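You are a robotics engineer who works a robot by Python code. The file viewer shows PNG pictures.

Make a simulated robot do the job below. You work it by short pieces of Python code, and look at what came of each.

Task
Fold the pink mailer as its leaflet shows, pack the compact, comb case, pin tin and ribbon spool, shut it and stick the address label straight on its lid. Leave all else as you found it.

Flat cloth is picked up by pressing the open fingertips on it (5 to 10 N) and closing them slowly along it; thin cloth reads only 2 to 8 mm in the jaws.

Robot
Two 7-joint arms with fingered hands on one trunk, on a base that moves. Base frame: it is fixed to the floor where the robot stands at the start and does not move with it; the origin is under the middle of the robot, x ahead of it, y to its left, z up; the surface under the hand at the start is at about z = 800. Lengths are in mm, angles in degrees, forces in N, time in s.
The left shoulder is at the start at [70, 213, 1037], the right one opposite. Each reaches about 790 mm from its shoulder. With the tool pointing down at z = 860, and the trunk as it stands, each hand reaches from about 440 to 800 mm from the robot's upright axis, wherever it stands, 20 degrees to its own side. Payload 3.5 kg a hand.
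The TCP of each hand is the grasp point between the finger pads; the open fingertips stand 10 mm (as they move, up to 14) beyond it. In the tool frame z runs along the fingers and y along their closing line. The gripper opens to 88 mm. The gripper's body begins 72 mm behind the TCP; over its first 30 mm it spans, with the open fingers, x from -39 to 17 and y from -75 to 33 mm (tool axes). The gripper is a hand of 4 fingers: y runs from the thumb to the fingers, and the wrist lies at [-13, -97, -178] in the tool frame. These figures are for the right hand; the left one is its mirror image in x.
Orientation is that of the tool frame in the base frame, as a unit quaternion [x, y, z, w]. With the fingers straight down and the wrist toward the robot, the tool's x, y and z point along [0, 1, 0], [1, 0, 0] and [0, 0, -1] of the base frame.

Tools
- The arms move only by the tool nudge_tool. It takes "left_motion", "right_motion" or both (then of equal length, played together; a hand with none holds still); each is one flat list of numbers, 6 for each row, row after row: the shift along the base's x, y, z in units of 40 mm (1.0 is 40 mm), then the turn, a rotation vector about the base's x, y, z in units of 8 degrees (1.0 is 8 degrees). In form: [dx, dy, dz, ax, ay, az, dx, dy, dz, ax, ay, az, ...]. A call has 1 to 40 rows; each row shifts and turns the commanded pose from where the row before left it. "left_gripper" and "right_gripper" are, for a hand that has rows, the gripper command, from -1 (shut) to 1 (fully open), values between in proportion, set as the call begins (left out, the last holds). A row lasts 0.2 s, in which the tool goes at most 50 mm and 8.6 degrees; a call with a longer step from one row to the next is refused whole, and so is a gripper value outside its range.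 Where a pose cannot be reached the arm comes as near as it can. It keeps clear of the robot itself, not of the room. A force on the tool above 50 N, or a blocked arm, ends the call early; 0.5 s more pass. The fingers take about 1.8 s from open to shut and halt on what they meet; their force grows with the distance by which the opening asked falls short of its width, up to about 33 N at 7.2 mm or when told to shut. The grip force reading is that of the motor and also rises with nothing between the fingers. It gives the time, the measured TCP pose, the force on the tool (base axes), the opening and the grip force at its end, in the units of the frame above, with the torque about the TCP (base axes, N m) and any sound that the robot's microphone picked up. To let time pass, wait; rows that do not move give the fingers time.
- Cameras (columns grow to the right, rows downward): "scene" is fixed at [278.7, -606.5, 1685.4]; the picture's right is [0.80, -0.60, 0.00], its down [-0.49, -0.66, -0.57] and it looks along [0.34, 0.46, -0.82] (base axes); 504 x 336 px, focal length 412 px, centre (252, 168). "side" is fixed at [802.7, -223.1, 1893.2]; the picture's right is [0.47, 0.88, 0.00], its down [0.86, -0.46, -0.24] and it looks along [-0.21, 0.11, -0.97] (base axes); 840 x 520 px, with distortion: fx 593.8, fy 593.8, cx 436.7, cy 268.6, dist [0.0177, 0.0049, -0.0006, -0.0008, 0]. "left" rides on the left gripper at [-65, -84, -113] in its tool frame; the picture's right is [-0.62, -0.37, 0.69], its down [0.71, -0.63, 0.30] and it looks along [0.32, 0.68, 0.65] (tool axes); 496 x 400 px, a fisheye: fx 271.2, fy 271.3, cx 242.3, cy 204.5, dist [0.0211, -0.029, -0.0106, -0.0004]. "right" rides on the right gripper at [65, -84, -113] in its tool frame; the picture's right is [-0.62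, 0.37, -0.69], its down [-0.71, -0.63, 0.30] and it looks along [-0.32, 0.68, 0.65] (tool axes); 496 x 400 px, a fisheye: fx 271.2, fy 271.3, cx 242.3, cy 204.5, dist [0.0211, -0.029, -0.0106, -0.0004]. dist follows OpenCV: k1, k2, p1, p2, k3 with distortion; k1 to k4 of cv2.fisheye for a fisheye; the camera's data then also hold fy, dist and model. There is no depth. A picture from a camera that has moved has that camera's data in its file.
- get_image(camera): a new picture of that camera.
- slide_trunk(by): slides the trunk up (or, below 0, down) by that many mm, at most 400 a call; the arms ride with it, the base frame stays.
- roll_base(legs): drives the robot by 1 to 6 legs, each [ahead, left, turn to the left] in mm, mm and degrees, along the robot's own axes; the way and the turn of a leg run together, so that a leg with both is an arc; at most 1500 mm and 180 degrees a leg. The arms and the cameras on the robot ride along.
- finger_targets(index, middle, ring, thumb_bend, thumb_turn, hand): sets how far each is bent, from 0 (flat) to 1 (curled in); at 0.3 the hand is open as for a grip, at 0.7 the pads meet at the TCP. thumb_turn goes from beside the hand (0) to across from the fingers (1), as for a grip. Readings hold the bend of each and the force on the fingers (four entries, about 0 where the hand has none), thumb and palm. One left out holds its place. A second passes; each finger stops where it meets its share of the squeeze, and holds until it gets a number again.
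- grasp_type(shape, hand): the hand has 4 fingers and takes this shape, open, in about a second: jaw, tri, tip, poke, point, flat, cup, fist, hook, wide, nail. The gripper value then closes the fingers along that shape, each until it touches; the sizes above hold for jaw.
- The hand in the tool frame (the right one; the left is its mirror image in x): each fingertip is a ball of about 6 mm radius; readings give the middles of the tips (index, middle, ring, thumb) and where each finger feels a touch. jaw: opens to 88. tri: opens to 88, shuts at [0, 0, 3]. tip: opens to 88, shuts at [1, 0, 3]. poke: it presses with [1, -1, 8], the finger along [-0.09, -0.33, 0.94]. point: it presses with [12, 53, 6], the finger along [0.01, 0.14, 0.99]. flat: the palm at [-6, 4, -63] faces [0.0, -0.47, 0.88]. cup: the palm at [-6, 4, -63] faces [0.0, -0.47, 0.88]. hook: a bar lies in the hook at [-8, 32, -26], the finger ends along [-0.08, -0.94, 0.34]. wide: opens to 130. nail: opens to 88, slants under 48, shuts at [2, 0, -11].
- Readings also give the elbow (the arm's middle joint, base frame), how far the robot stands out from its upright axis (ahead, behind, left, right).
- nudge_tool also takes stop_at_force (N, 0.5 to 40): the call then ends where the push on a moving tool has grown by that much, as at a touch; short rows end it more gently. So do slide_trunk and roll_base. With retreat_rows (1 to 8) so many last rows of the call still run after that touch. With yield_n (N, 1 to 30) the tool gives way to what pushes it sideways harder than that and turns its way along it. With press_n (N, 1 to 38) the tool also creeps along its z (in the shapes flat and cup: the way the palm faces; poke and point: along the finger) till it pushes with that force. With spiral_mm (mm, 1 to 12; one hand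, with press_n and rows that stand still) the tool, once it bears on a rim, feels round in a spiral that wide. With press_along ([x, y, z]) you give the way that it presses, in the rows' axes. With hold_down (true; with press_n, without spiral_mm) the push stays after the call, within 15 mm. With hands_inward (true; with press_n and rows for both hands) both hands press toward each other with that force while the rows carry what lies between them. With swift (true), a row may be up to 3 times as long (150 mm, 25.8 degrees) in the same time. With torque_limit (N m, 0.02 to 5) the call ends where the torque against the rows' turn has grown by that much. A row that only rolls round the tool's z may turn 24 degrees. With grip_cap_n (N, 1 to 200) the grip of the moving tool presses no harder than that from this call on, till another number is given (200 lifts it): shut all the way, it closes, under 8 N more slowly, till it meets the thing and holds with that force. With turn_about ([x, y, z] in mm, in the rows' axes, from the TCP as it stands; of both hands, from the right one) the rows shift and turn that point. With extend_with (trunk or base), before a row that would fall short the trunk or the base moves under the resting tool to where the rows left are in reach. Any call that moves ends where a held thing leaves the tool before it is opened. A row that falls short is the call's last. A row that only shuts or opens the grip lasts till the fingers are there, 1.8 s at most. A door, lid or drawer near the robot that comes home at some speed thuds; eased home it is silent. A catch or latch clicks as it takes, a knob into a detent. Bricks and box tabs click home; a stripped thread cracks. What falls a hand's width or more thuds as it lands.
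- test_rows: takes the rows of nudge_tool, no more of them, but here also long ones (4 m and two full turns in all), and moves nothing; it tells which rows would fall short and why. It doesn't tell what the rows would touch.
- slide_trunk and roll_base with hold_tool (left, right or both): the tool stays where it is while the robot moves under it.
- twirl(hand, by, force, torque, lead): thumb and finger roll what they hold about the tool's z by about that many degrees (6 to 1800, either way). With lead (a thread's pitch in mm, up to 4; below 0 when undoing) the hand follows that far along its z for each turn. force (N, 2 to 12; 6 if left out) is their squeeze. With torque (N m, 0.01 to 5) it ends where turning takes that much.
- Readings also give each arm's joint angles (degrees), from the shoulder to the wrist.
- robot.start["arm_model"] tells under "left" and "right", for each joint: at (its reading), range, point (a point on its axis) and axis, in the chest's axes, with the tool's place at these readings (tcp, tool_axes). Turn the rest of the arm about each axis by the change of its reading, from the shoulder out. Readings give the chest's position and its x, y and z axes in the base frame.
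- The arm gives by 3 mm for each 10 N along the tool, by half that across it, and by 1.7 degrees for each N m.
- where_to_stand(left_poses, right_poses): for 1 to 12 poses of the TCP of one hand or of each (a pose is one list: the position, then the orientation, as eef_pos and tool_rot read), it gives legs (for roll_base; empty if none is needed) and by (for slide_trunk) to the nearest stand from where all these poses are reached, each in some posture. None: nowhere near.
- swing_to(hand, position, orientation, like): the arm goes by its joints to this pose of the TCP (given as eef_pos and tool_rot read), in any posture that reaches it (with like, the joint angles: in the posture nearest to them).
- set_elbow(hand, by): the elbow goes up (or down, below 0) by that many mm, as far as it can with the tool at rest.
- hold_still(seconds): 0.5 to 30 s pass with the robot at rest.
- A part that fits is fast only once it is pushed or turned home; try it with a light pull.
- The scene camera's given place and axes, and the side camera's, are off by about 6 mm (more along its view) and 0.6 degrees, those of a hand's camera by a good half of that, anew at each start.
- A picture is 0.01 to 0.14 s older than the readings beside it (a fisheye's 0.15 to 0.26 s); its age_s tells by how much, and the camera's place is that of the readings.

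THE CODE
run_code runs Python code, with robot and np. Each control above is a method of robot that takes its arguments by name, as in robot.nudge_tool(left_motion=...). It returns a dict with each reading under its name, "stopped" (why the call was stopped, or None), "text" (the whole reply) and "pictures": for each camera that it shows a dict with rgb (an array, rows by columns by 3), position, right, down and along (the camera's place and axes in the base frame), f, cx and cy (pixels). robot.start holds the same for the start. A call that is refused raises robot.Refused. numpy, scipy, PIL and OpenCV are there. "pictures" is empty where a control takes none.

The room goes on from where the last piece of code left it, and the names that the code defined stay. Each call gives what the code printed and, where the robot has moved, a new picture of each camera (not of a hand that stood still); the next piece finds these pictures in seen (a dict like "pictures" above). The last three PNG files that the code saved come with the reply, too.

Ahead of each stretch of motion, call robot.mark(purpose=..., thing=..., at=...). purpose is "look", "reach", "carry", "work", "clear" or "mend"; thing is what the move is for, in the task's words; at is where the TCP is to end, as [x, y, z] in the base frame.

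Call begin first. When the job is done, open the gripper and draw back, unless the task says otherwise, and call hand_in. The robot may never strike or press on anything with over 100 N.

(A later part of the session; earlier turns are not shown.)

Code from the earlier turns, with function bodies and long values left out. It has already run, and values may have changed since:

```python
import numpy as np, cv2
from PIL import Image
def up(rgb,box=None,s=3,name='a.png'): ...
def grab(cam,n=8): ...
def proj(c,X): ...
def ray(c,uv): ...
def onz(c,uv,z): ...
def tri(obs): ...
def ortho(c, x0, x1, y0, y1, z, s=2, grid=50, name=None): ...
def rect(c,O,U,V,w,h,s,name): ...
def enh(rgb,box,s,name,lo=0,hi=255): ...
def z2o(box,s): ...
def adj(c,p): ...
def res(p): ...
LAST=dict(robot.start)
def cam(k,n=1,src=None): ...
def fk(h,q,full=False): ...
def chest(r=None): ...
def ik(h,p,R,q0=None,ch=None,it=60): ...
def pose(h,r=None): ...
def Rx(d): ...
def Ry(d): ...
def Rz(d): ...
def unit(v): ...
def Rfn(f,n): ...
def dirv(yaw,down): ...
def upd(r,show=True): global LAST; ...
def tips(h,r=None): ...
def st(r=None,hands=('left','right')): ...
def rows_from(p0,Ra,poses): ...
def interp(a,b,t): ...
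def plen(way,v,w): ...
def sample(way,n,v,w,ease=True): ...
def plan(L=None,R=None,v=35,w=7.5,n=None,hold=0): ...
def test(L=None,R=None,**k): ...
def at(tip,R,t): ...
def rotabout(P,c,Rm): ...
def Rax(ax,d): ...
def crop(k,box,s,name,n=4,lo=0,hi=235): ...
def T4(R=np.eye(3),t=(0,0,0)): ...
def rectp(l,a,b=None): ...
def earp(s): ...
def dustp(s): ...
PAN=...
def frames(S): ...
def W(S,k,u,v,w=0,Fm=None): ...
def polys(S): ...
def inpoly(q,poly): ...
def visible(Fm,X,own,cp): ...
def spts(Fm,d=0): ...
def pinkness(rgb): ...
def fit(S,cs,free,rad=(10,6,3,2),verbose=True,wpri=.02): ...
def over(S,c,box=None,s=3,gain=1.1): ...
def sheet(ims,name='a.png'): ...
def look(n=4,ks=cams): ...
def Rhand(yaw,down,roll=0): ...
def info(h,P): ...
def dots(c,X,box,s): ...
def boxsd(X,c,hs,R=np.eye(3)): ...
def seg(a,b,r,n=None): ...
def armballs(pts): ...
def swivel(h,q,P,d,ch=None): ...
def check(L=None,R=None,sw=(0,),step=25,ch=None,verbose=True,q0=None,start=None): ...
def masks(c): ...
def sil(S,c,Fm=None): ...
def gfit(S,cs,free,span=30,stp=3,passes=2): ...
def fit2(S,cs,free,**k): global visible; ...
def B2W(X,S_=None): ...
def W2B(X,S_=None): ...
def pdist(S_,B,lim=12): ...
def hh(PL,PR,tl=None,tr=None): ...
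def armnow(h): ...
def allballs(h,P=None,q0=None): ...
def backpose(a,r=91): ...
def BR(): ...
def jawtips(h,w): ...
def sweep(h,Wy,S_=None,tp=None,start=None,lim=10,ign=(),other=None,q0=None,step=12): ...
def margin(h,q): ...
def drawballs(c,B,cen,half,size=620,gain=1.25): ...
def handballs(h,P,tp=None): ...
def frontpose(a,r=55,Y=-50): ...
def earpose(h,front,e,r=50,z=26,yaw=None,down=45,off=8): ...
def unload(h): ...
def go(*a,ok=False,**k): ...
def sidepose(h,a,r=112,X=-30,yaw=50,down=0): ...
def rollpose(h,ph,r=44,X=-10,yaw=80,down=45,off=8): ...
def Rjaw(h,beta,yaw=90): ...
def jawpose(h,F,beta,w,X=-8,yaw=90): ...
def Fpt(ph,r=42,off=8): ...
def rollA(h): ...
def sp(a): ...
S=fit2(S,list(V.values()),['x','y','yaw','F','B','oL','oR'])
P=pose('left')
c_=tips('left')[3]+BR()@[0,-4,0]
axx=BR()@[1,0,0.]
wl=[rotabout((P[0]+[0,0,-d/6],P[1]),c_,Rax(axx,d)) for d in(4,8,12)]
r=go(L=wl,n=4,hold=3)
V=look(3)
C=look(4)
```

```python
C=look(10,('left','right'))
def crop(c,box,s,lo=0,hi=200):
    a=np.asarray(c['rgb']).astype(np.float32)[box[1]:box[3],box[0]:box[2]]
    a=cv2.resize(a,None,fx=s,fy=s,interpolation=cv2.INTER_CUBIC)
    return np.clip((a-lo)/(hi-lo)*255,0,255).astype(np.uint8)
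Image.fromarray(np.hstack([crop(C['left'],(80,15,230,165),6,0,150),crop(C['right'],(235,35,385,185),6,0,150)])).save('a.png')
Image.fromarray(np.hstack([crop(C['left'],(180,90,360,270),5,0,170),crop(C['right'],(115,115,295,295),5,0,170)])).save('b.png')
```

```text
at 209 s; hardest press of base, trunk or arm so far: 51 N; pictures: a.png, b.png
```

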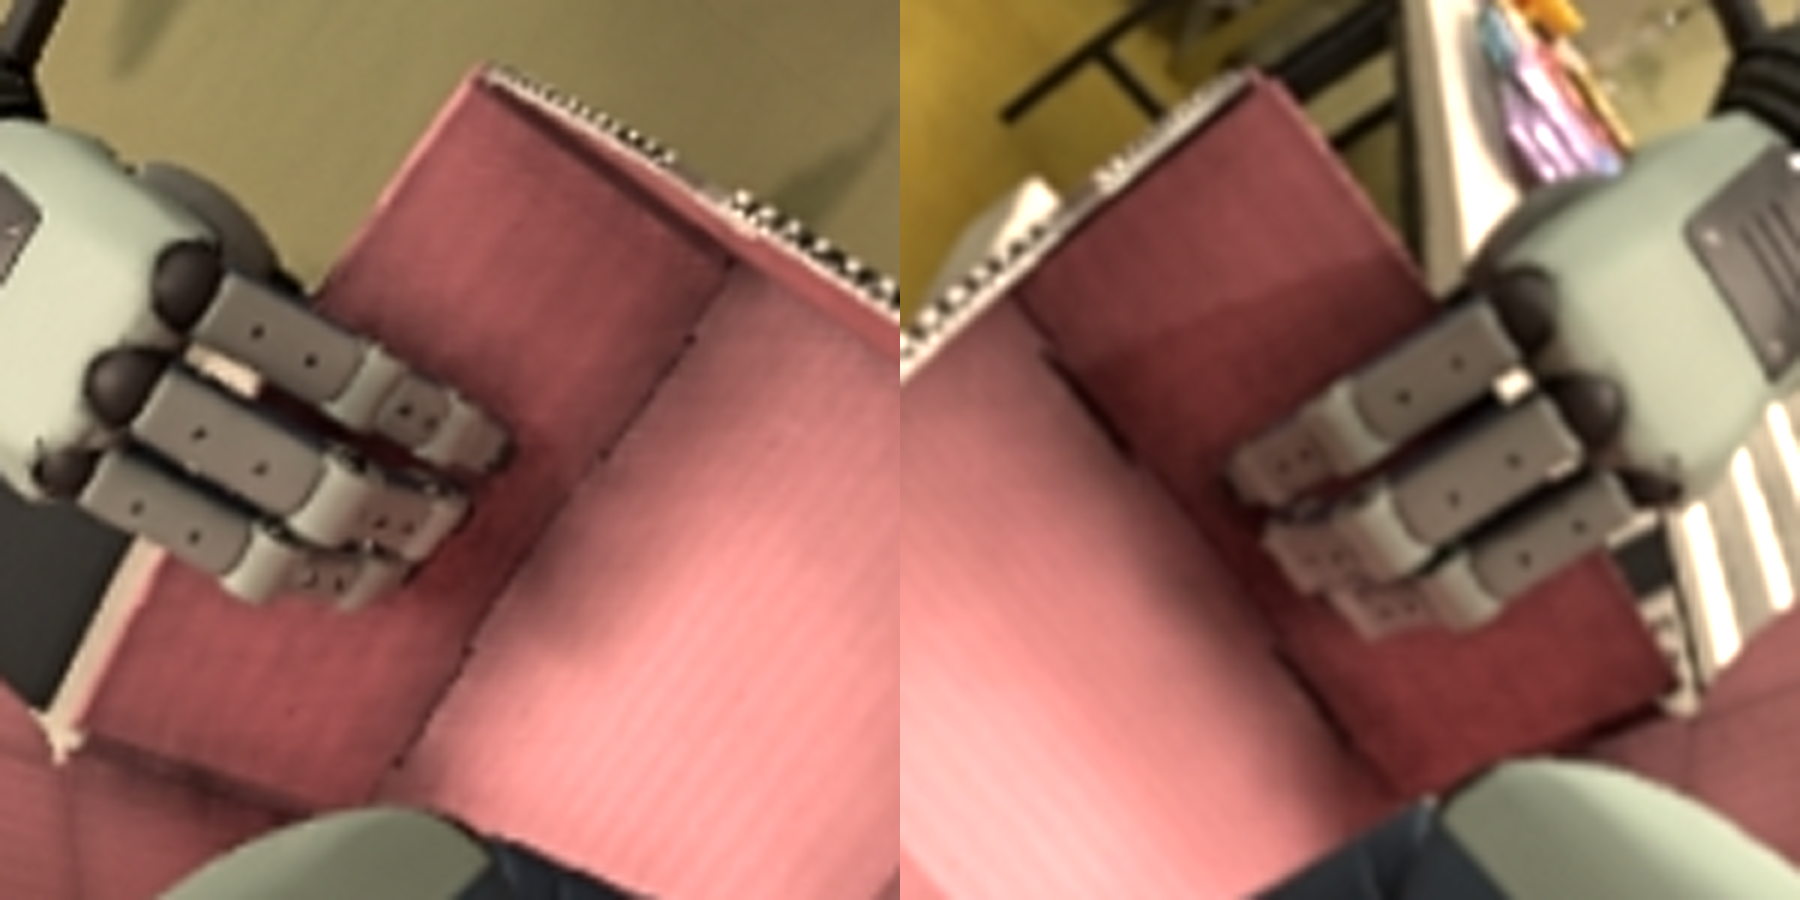

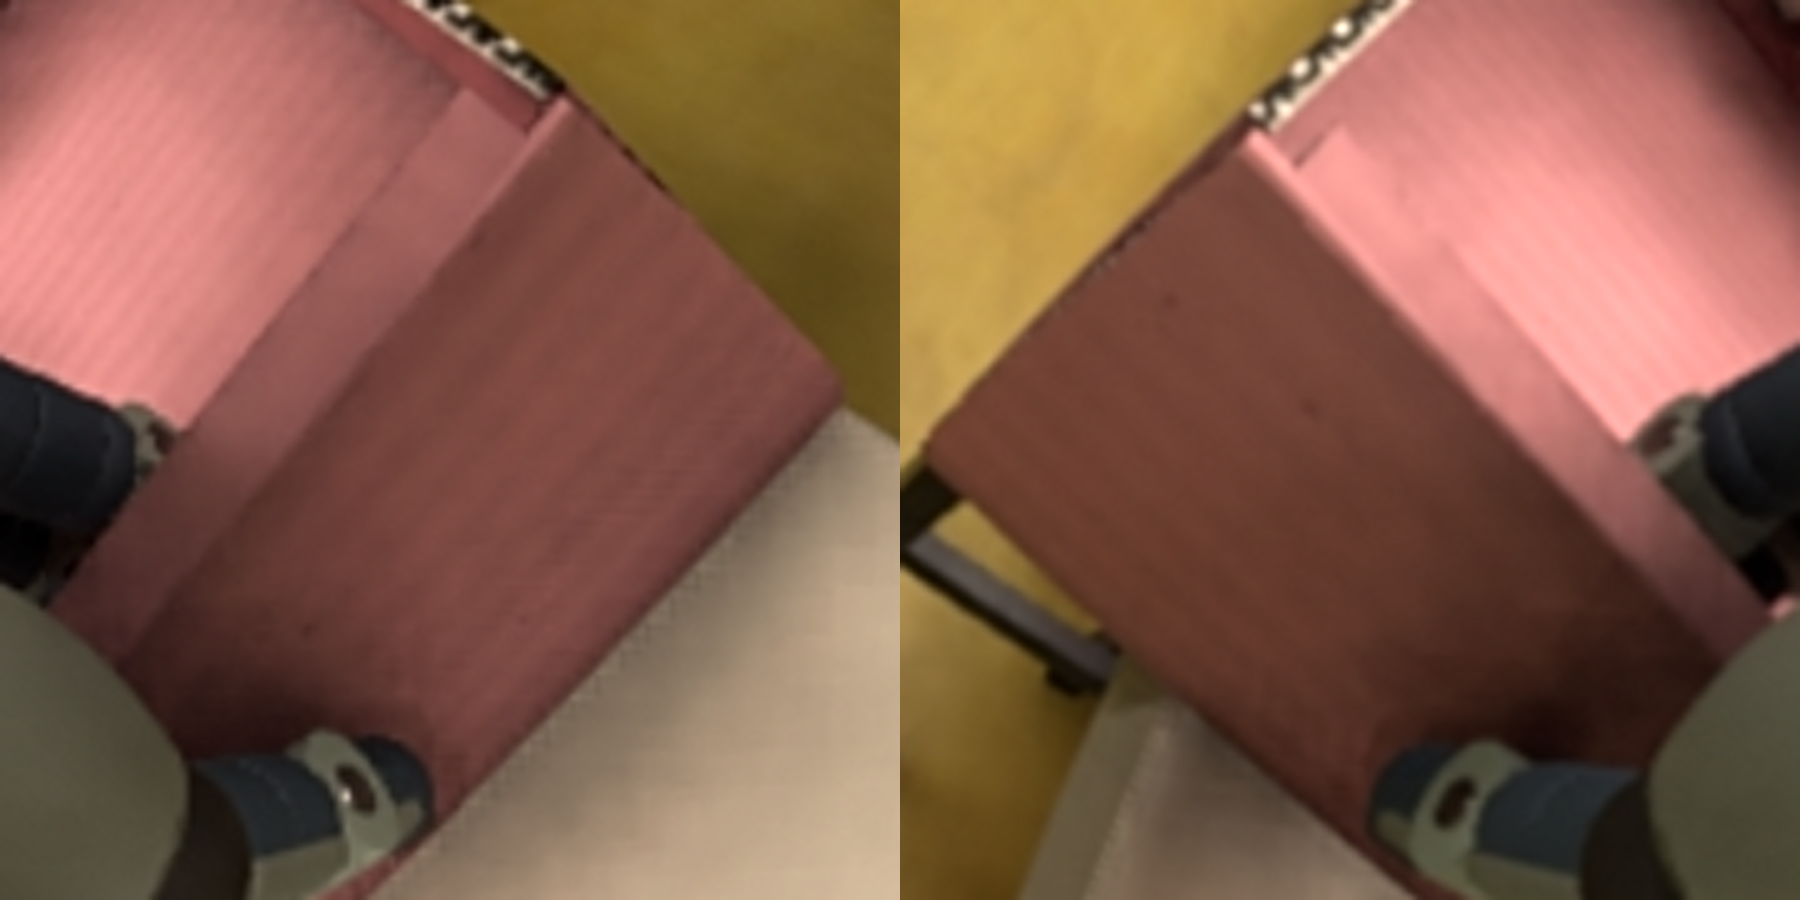

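```python
def onX(c,uv,X):
    d=ray(c,uv); d=np.array(d[1] if isinstance(d,tuple) else d).reshape(3); o=W2B(c['position']); db=d@BR()
    return o+db*(X-o[0])/db[0]
for nm,c,pts in (('L wall/left cam',C['left'],[(293,109.4),(286,116.4),(273,108)]),('R wall/right cam',C['right'],[(185,141.6),(194,149),(204,140)])):
    print(nm,[onX(c,p,X).round(1) for p,X in zip(pts,(-73,-70,-70))])
print('L inner top/right cam',onX(C['right'],(296,48),-70).round(1),'R inner top/left cam',onX(C['left'],(159.7,27.5),-70).round(1))
p,R=pose('left')
for Y,z in ((114,67),(106,70),(106,67),(106,0)):
    print((Y,z),((B2W([-8,Y,z])-p)@R).round(1))
print(BR().T@R)
```

```text
L wall/left cam [array([-73. , 213. , 181.7]), array([-70. , 653.7, 654.4]), array([  -70. , 13020.7, 12483.6])]
R wall/right cam [array([ -73. , -118.7,   63. ]), array([ -70. , -137.1,   80.6]), array([ -70. , -133.9,   83.4])]
L inner top/right cam [-70.  619.4 -46.3] R inner top/left cam [ -70.  -576.9  -59.3]
(114, 67) [ -0.7  -7.1 -41.2]
(106, 70) [ -0.7   0.4 -45.3]
(106, 67) [ -0.7   0.8 -42.3]
(106, 0) [-0.8 10.2 24. ]
[[ 1.   0.   0. ]
 [ 0.  -1.   0.1]
 [ 0.  -0.1 -1. ]]
at 209 s; hardest press of base, trunk or arm so far: 51 N; pictures: none, as the robot has not moved
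```

```python
cl,cr=C['left'],C['right']
for nm,a,b in (('L inner corner',(273,108),(297,48.5)),('R inner corner',(159.7,27.5),(204,140)),('L front wall top corner',(291,108),(293,46.5)),('R front wall top corner',(161.5,26),(186,139))):
    X,e=tri([(cl,np.array(a)),(cr,np.array(b))]);print(nm,W2B(X).round(1),e)
Image.fromarray(np.hstack([crop(cl,(255,90,315,150),15,0,170),crop(cr,(165,120,225,180),15,0,170)])).save('a.png')
Image.fromarray(np.hstack([crop(cr,(270,30,330,90),15,0,170),crop(cl,(130,10,190,70),15,0,170)])).save('b.png')
print(W2B(cl['position']),W2B(cr['position']))
```

```text
L inner corner [-73.8 101.2  70.4] [array([-2.4,  2.7]), array([-0.8, -1. ])]
R inner corner [ -70.7 -113.5   66.4] [array([-1.6,  1.7]), array([-4.2, -4.2])]
L front wall top corner [-78.2 105.7  67.3] [array([-2.6,  3. ]), array([-0.8, -1.1])]
R front wall top corner [ -74.5 -118.6   64.2] [array([-0.6,  0.7]), array([-1.7, -1.8])]
[-75.1 179.5 145.6] [ -75.4 -199.1  137.1]
at 209 s; hardest press of base, trunk or arm so far: 51 N; pictures: a.png, b.png
```

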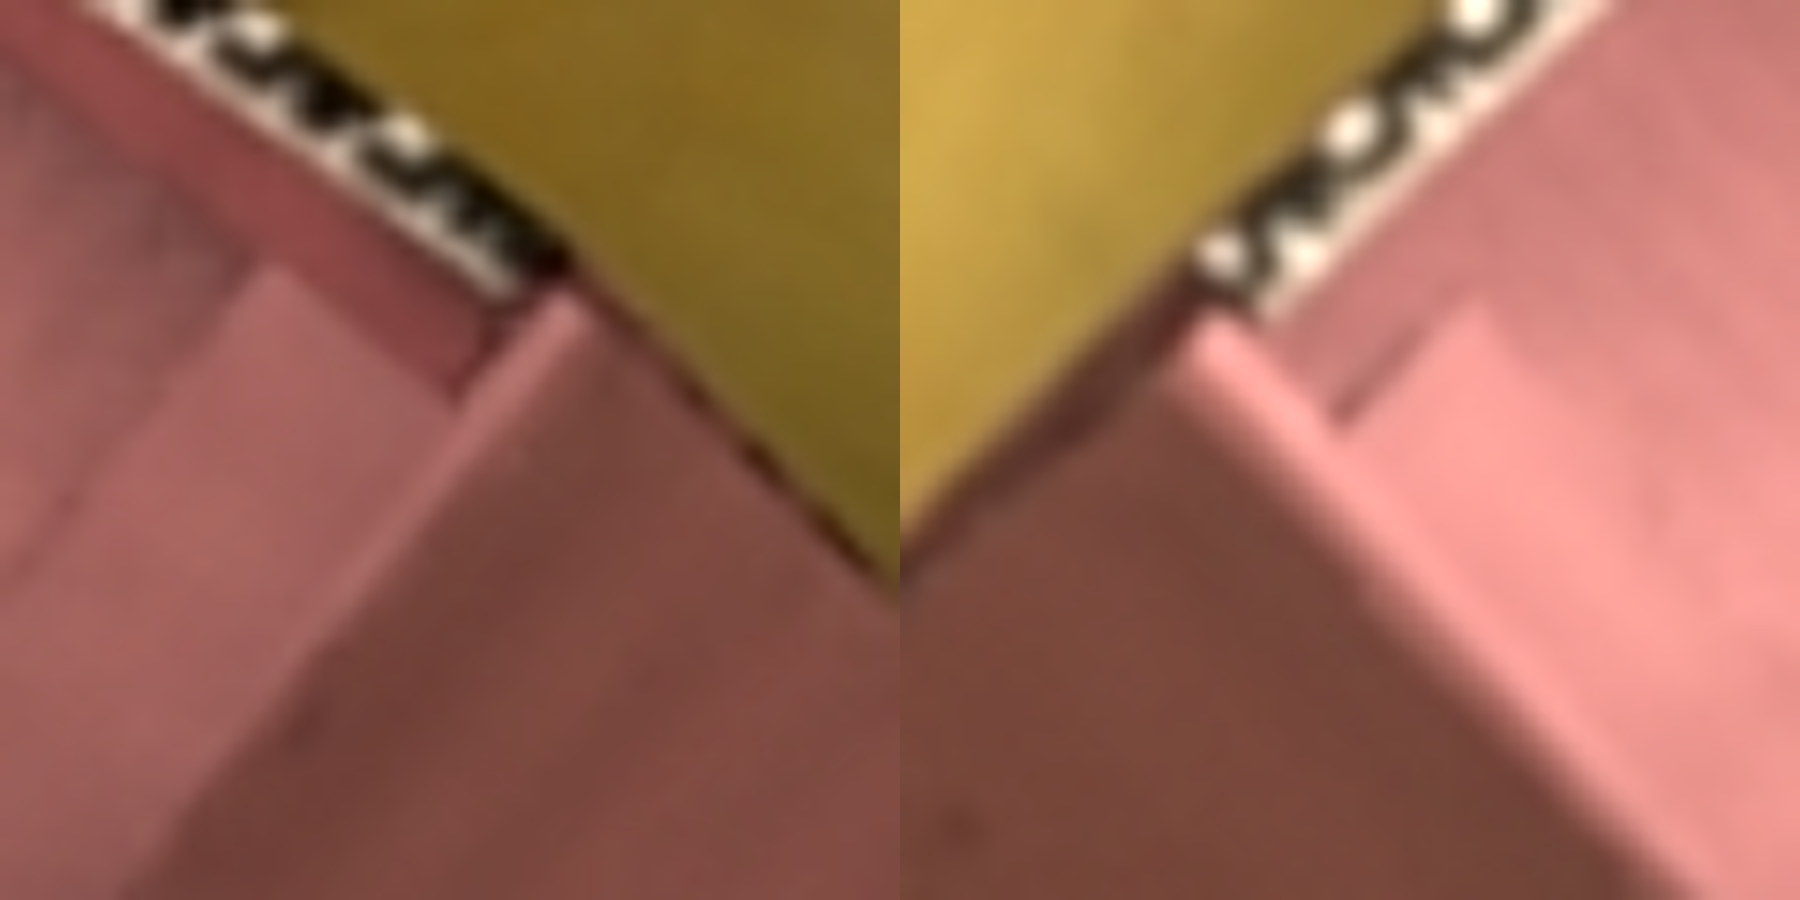

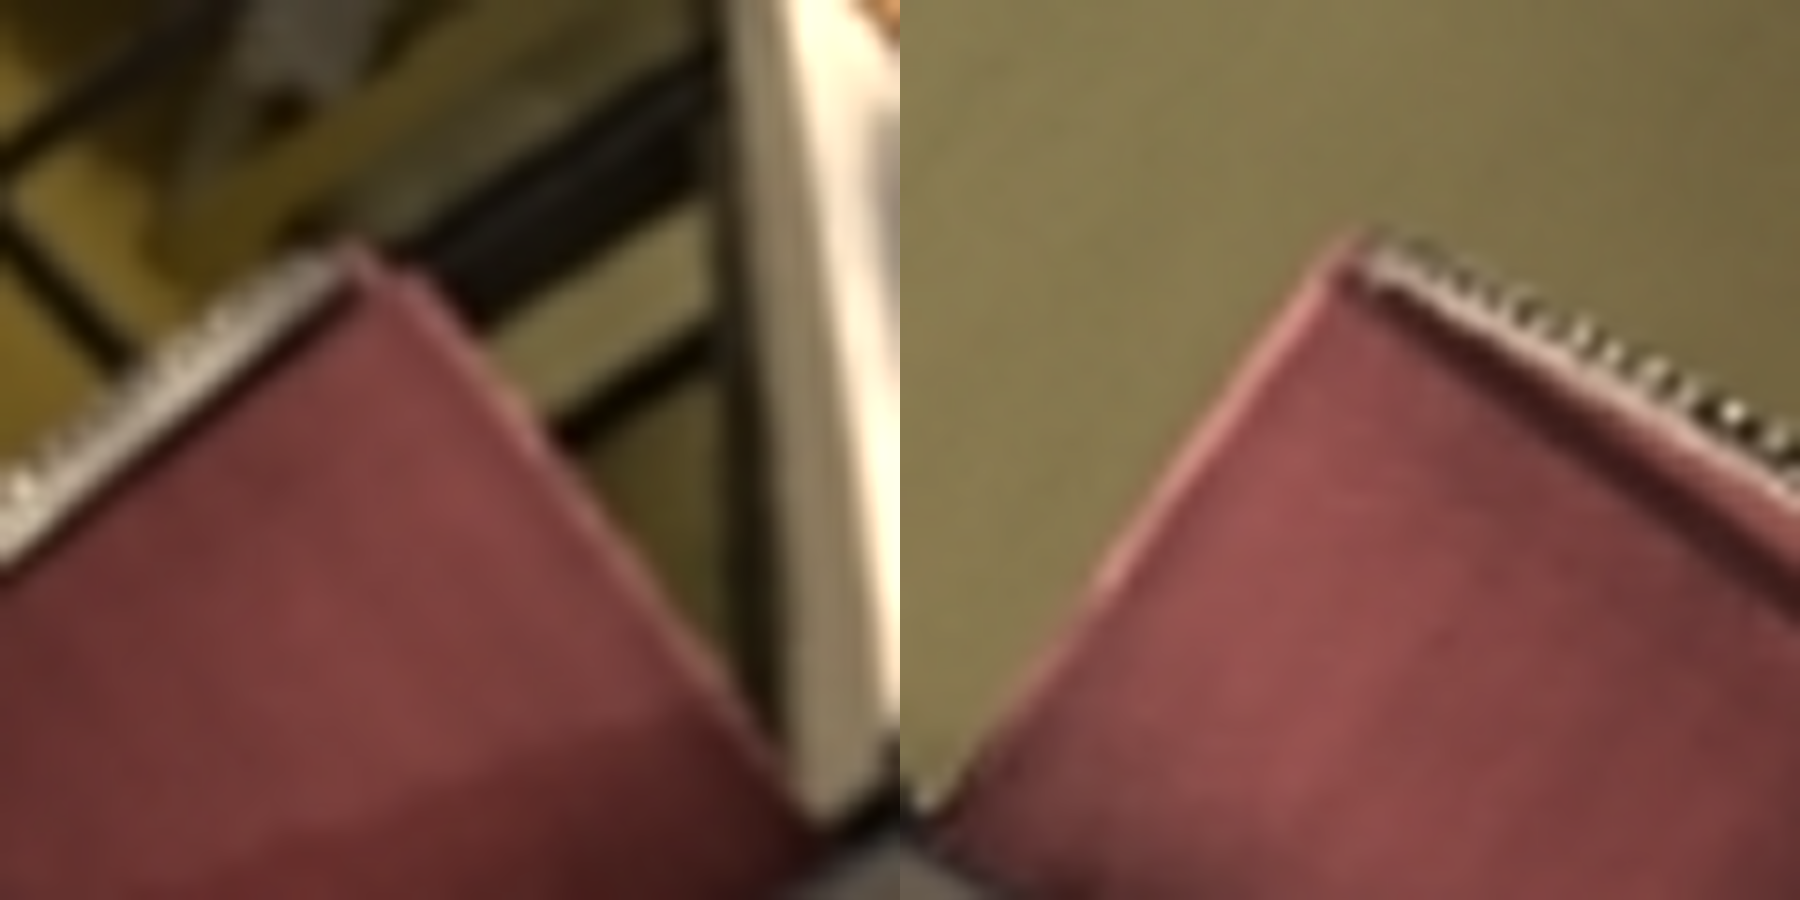

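```python
robot.mark(purpose='mend',thing='left side wall of the pink mailer',at=[491.6,245.5,823])
p,R=pose('left');T=tips('left')
ax=BR()@np.array([1.,0,0])
# sign: fingers must go down relative to the thumb
for sgn in (1,-1):
    P1=rotabout((p,R),T[3],Rax(ax,6*sgn))
    f=P1[0]+P1[1]@np.array(LAST['left_fingertips'][0])
    if f[2]<T[0][2]: break
print(sgn,f-T[0])
P1=(P1[0]+np.array([0,0,-7.]),P1[1])
rw=plan(L=[P1],n=4,hold=2)
rw['left_motion']=[0.]*12+rw['left_motion']
r=upd(robot.nudge_tool(**rw,left_gripper=-1,grip_cap_n=33))
C2=look(8,('left','right'))
Image.fromarray(np.hstack([crop(C['right'],(235,35,385,185),6,0,150),crop(C2['right'],(235,35,385,185),6,0,150)])).save('a.png')
Image.fromarray(np.hstack([crop(C['left'],(180,90,360,270),5,0,170),crop(C2['left'],(180,90,360,270),5,0,170)])).save('b.png')
print(W2B(tips('left')))
```

```text
1 [ 0.   0.3 -1.6]
t 210.5 stopped: None
    left joints allow a turn about the tool's z of: [150.0, -170.0] | hardest press of base, trunk or arm so far: 51 N | stops so far: 1
   left [492.  244.5 827.5] F [-1.7  5.5 15.9] w 11.8 ff [15.5, 6.2, 3.6, 0.0, 30.7, 0.1] q [116, 14, 22, 78, 4, -44, -102]
   right [456.4  22.8 832. ] F [ 0.9 -5.3 -0.3] w 5.3 ff [2.8, 0.9, 0.7, 0.0, 9.4, 0.1] q [121, 12, 13, 94, -23, -22, -76]
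[[-12.1 100.6  19.9]
 [  2.8  99.7  21. ]
 [ 16.   98.8  22.1]
 [ -7.3 115.4  23.1]]
at 210 s; hardest press of base, trunk or arm so far: 51 N; pictures: scene, left, side, a.png, b.png
```

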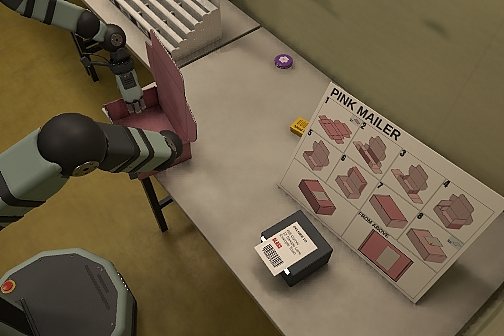

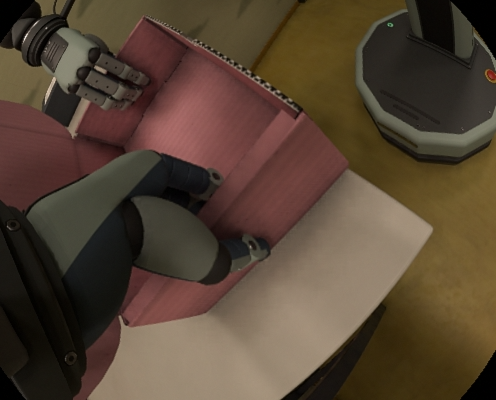

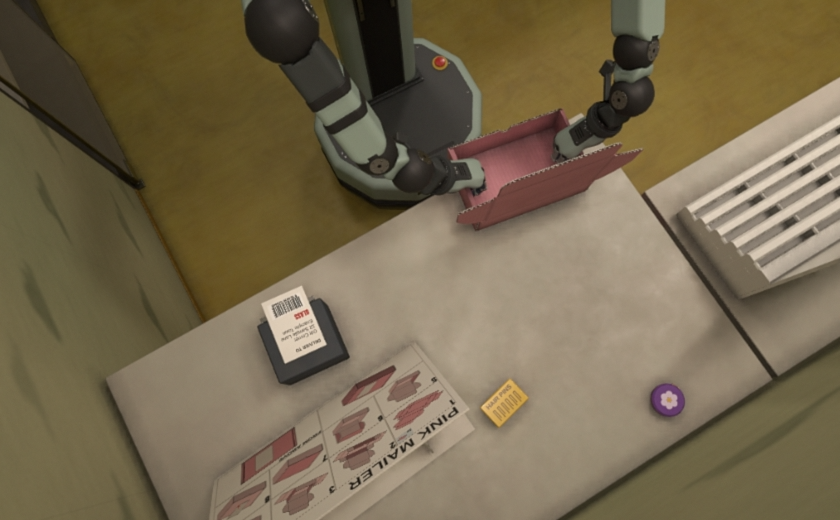

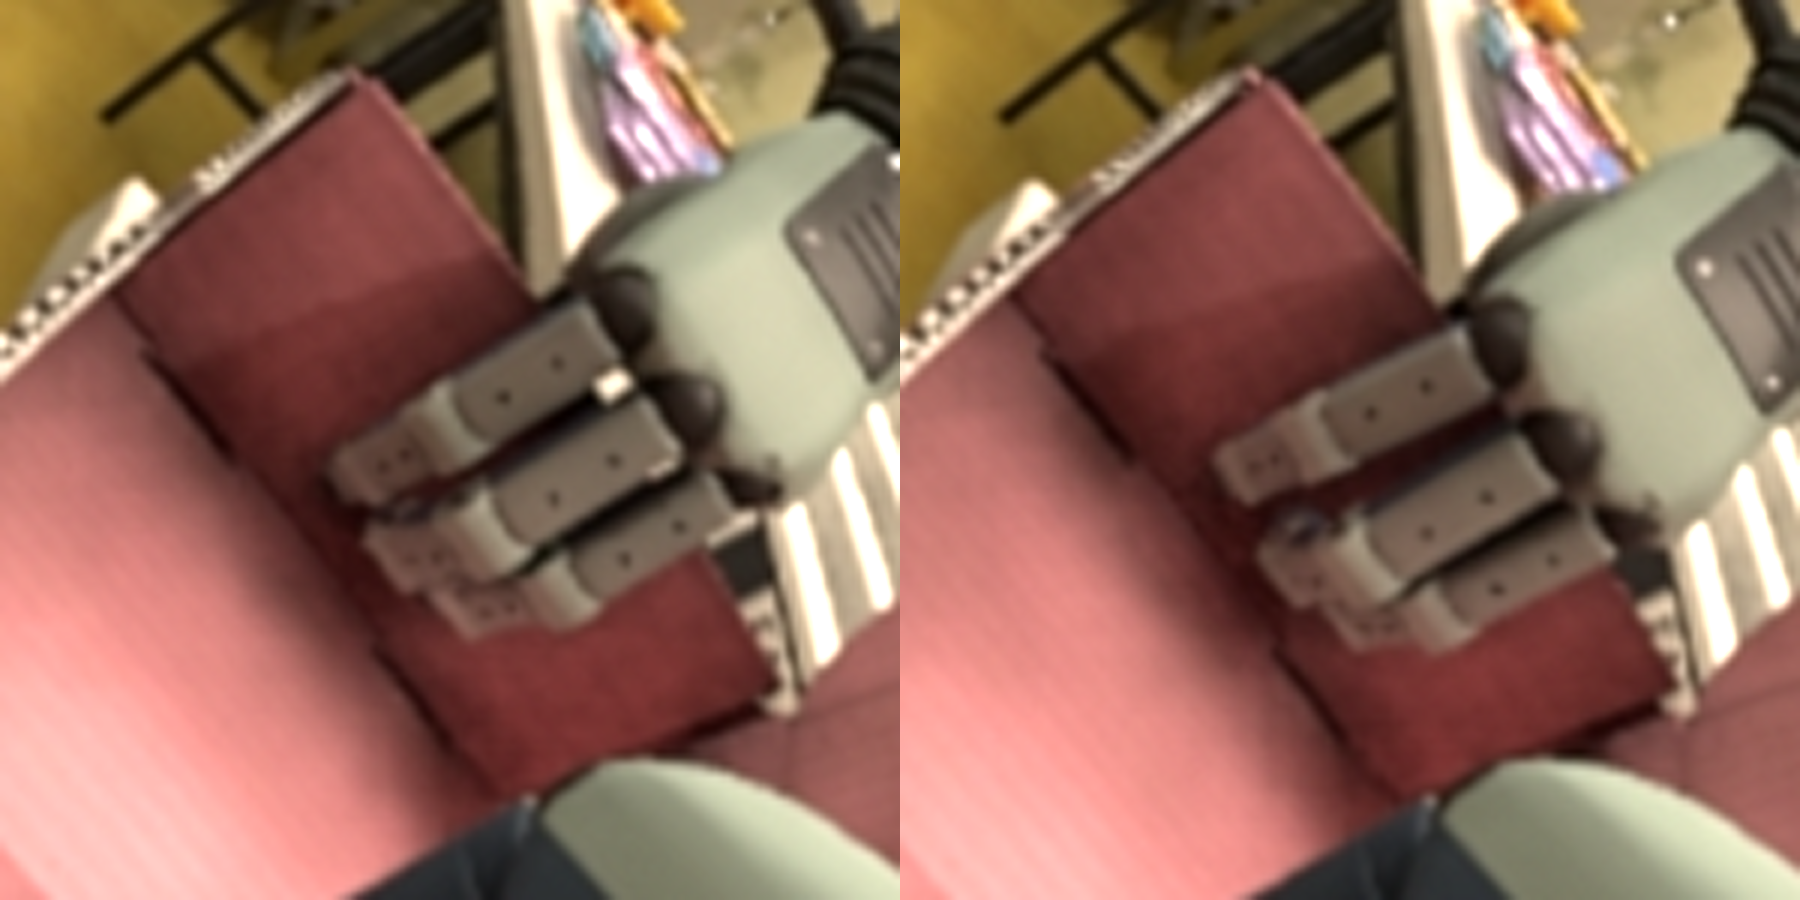

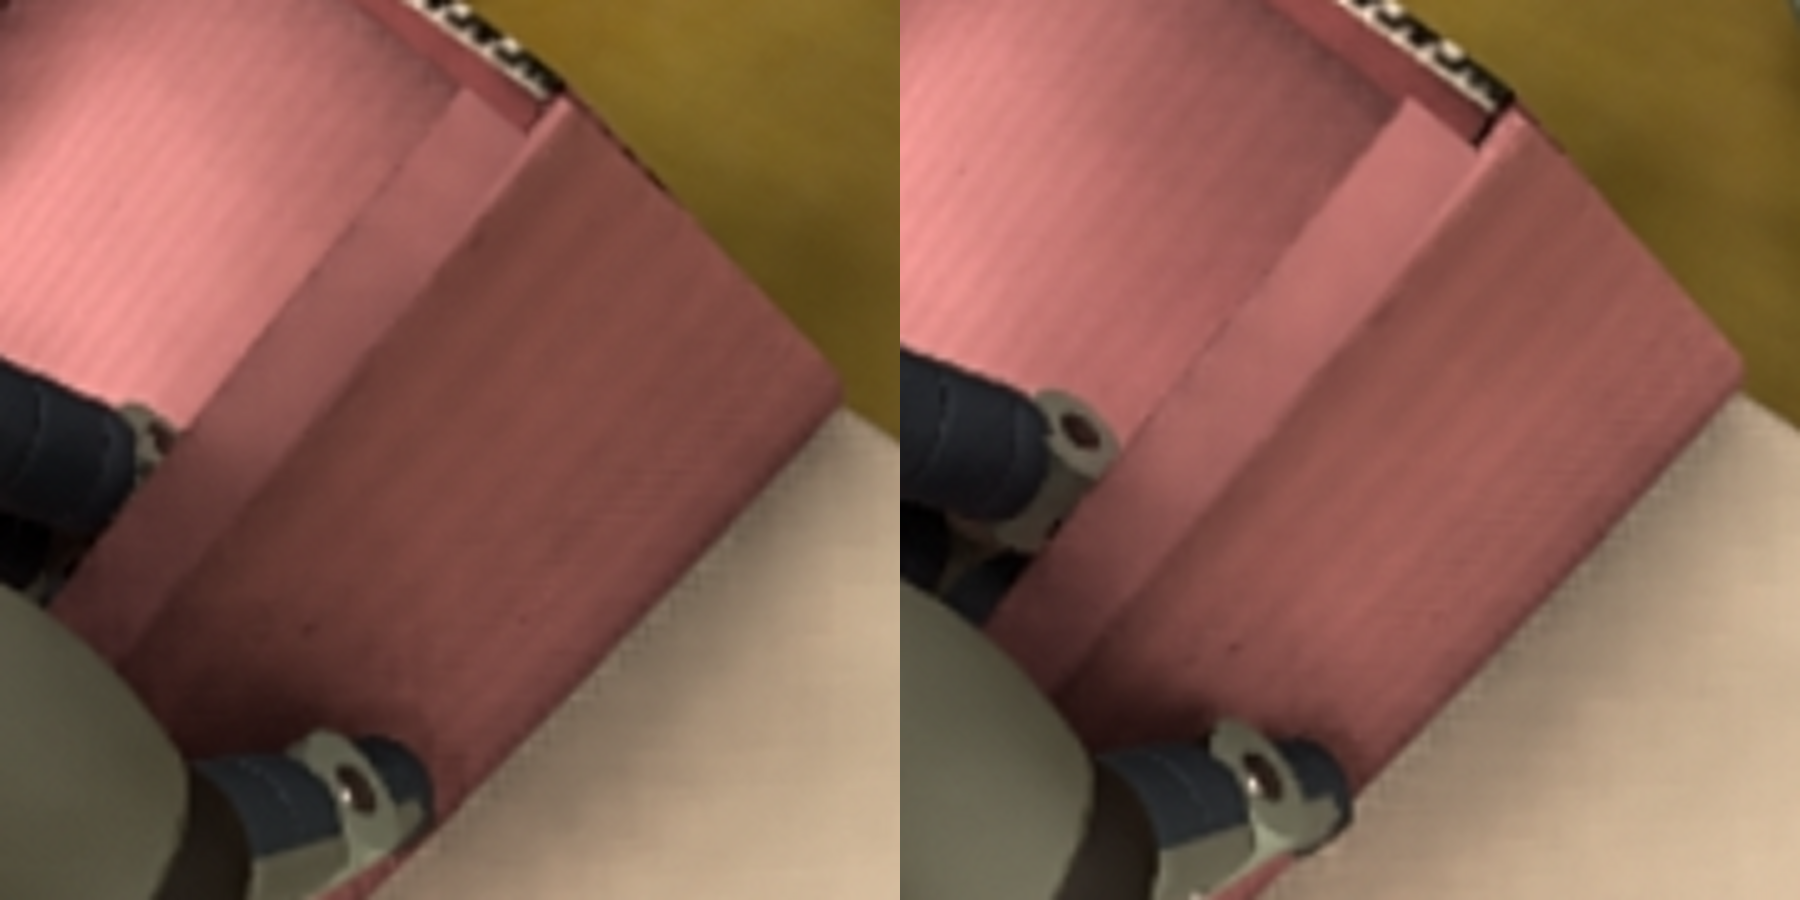

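```python
ims=[]
for cap in (14,6):
    r=upd(robot.nudge_tool(left_motion=[0,0,-.01,0,0,0]*3,left_gripper=-1,grip_cap_n=cap))
    c=cam('right',6);ims.append(crop(c,(235,35,385,185),6,0,150))
    print(W2B(tips('left')))
    if 'click' in r['text']: break
Image.fromarray(np.hstack(ims)).save('a.png')
```

```text
t 211.5 stopped: None
    left joints allow a turn about the tool's z of: [160.0, -170.0] | hardest press of base, trunk or arm so far: 51 N | stops so far: 1
   left [491.4 243.9 825.2] F [-2.1  5.5 11.4] w 12.5 ff [5.1, 1.7, 1.2, 0.1, 13.2, 0.1] q [116, 13, 22, 78, 4, -44, -102]
   right [456.5  22.8 831.9] F [ 0.  -5.5  0.9] w 5.3 ff [2.7, 1.0, 0.7, 0.1, 9.6, 0.0] q [121, 12, 13, 94, -23, -22, -76]
[[-12.5 100.3  16.4]
 [  2.2  99.4  16.8]
 [ 15.5  98.2  19.7]
 [ -8.1 116.3  20.5]]
t 212.6 stopped: None
    left joints allow a turn about the tool's z of: [160.0, -170.0] | hardest press of base, trunk or arm so far: 51 N | stops so far: 1
   left [490.8 243.6 821.2] F [0.1 3.1 3.2] w 12.3 ff [0.9, 0.0, 0.7, 0.0, 4.9, 0.1] q [115, 13, 22, 78, 4, -44, -102]
   right [456.6  22.8 831.9] F [-0.5 -4.4  0.7] w 5.3 ff [2.8, 1.1, 0.7, 0.1, 9.6, 0.0] q [121, 12, 13, 95, -23, -22, -76]
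[[-11.8  97.9  10.7]
 [  1.7  95.9  10.3]
 [ 15.3  97.6  15.2]
 [ -7.6 117.4  16.6]]
at 213 s; hardest press of base, trunk or arm so far: 51 N; pictures: scene, left, side, a.png
```

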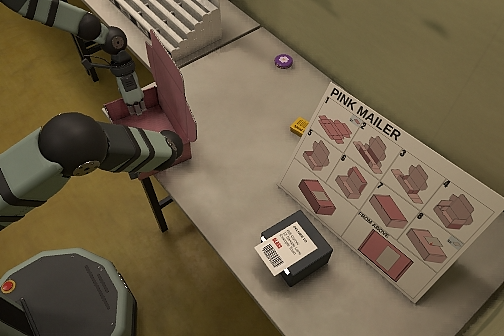

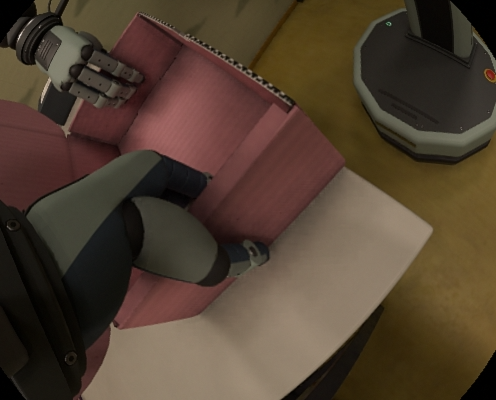

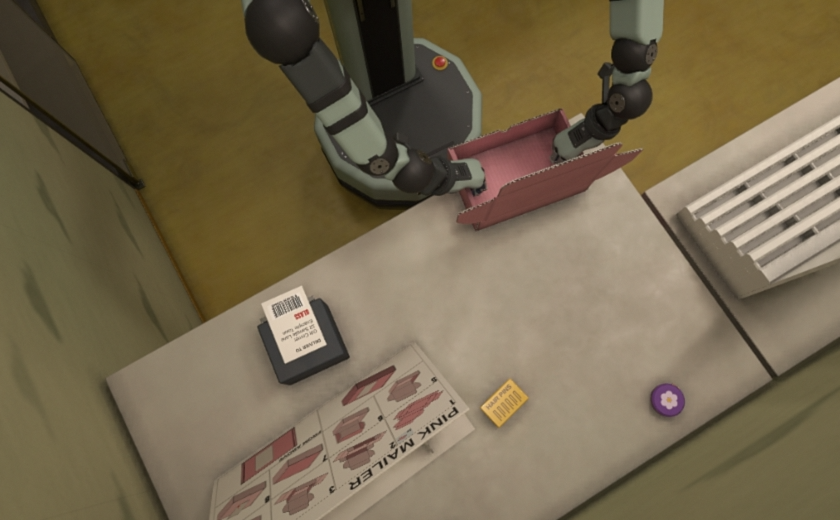

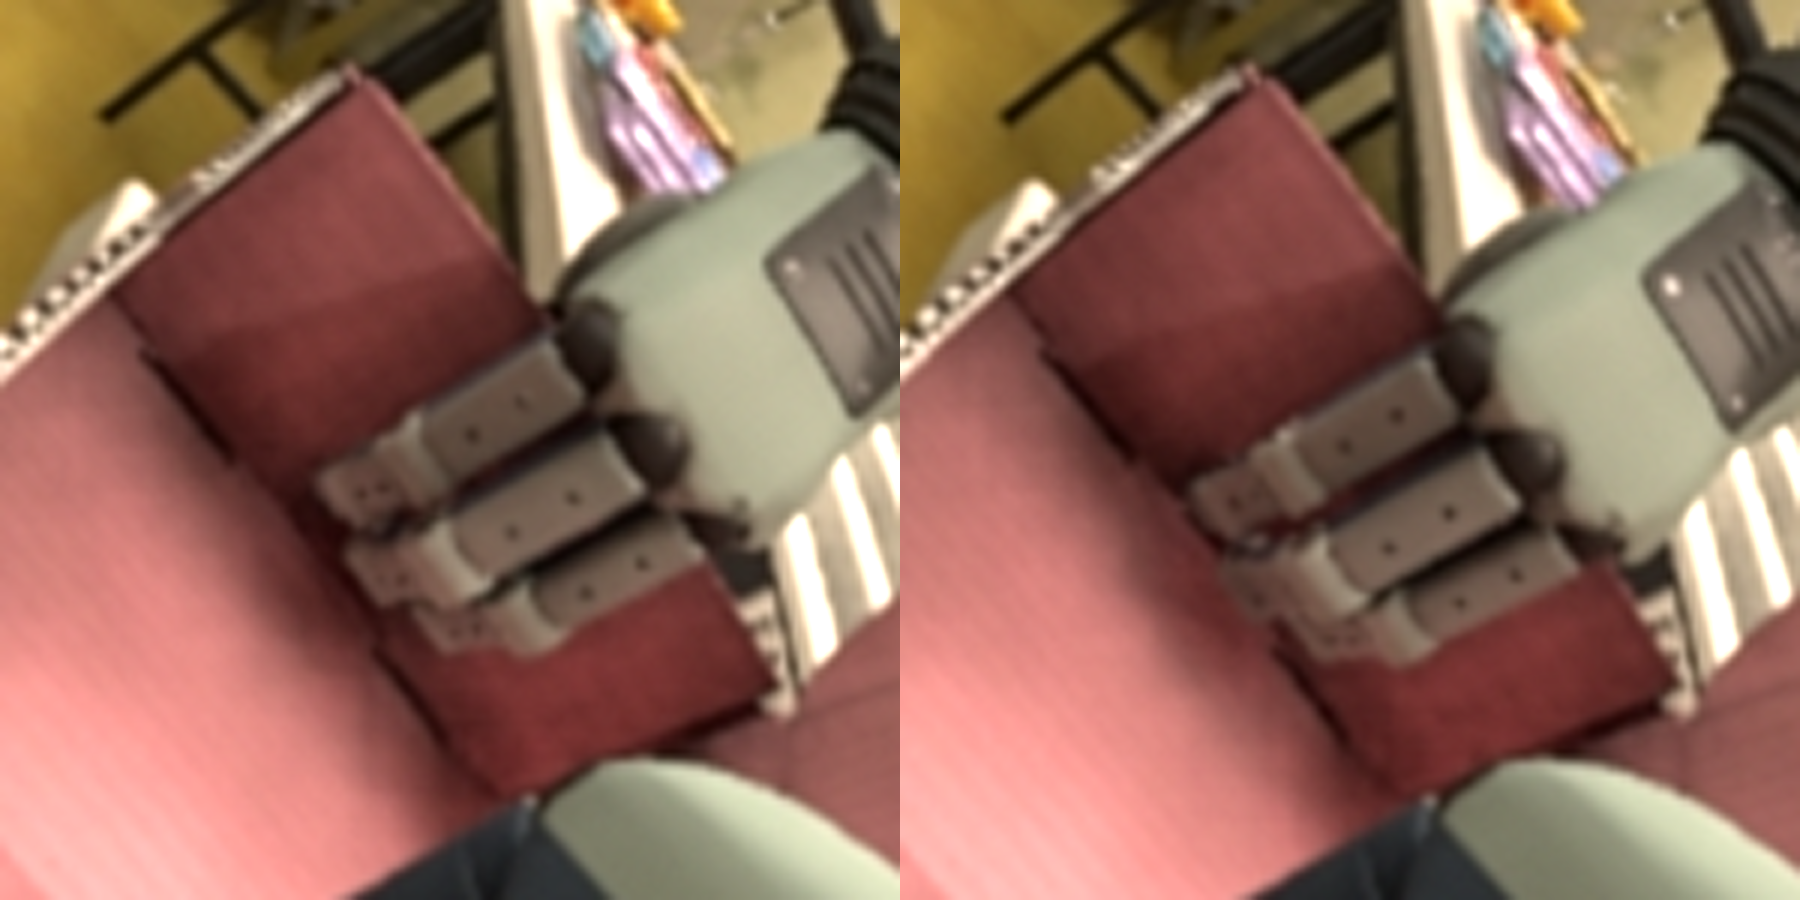

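```python
ims=[]
for w_ in (16,20):
    r=upd(robot.nudge_tool(left_motion=[0,0,0,0,0,0]*3,left_gripper=w_/44-1))
    c=cam('right',6);ims.append(crop(c,(235,35,385,185),6,0,150))
    print(W2B(tips('left')))
    if 'click' in r['text']: break
Image.fromarray(np.hstack(ims)).save('a.png')
```

```text
t 214.1 stopped: None
    left joints allow a turn about the tool's z of: [160.0, -170.0] | hardest press of base, trunk or arm so far: 51 N | stops so far: 1
   left [490.9 244.1 818.3] F [ 1.3  1.9 -0.3] w 14.3 ff [0.0, 1.0, 0.1, 0.1, 3.4, 0.0] q [115, 13, 22, 78, 4, -43, -102]
   right [457.4  25.  832.5] F [ 0.5 -2.8  0.2] w 4.8 ff [3.5, 1.5, 1.0, 0.0, 8.8, 0.0] q [121, 12, 13, 95, -23, -22, -76]
[[-11.2  96.4   7.6]
 [  1.1  97.1   8.3]
 [ 15.4  97.9  12.2]
 [ -7.7 121.6  13.8]]
t 215.2 stopped: None
    left joints allow a turn about the tool's z of: [160.0, -170.0] | hardest press of base, trunk or arm so far: 51 N | stops so far: 1
   left [490.2 243.7 819.4] F [ 0.5  2.2 -0.8] w 17.0 ff [0.9, 0.1, 0.0, 0.1, 3.0, 0.0] q [115, 13, 22, 78, 4, -43, -102]
   right [457.4  25.2 832.5] F [-0.4 -2.4  1.3] w 4.8 ff [3.5, 1.5, 1.1, 0.0, 8.7, 0.0] q [121, 12, 13, 95, -23, -22, -76]
[[-12.2  97.3   9.1]
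 [  1.   96.9   9.1]
 [ 14.8  97.6  12.4]
 [ -8.4 121.1  14.9]]
at 215 s; hardest press of base, trunk or arm so far: 51 N; pictures: scene, left, side, a.png
```

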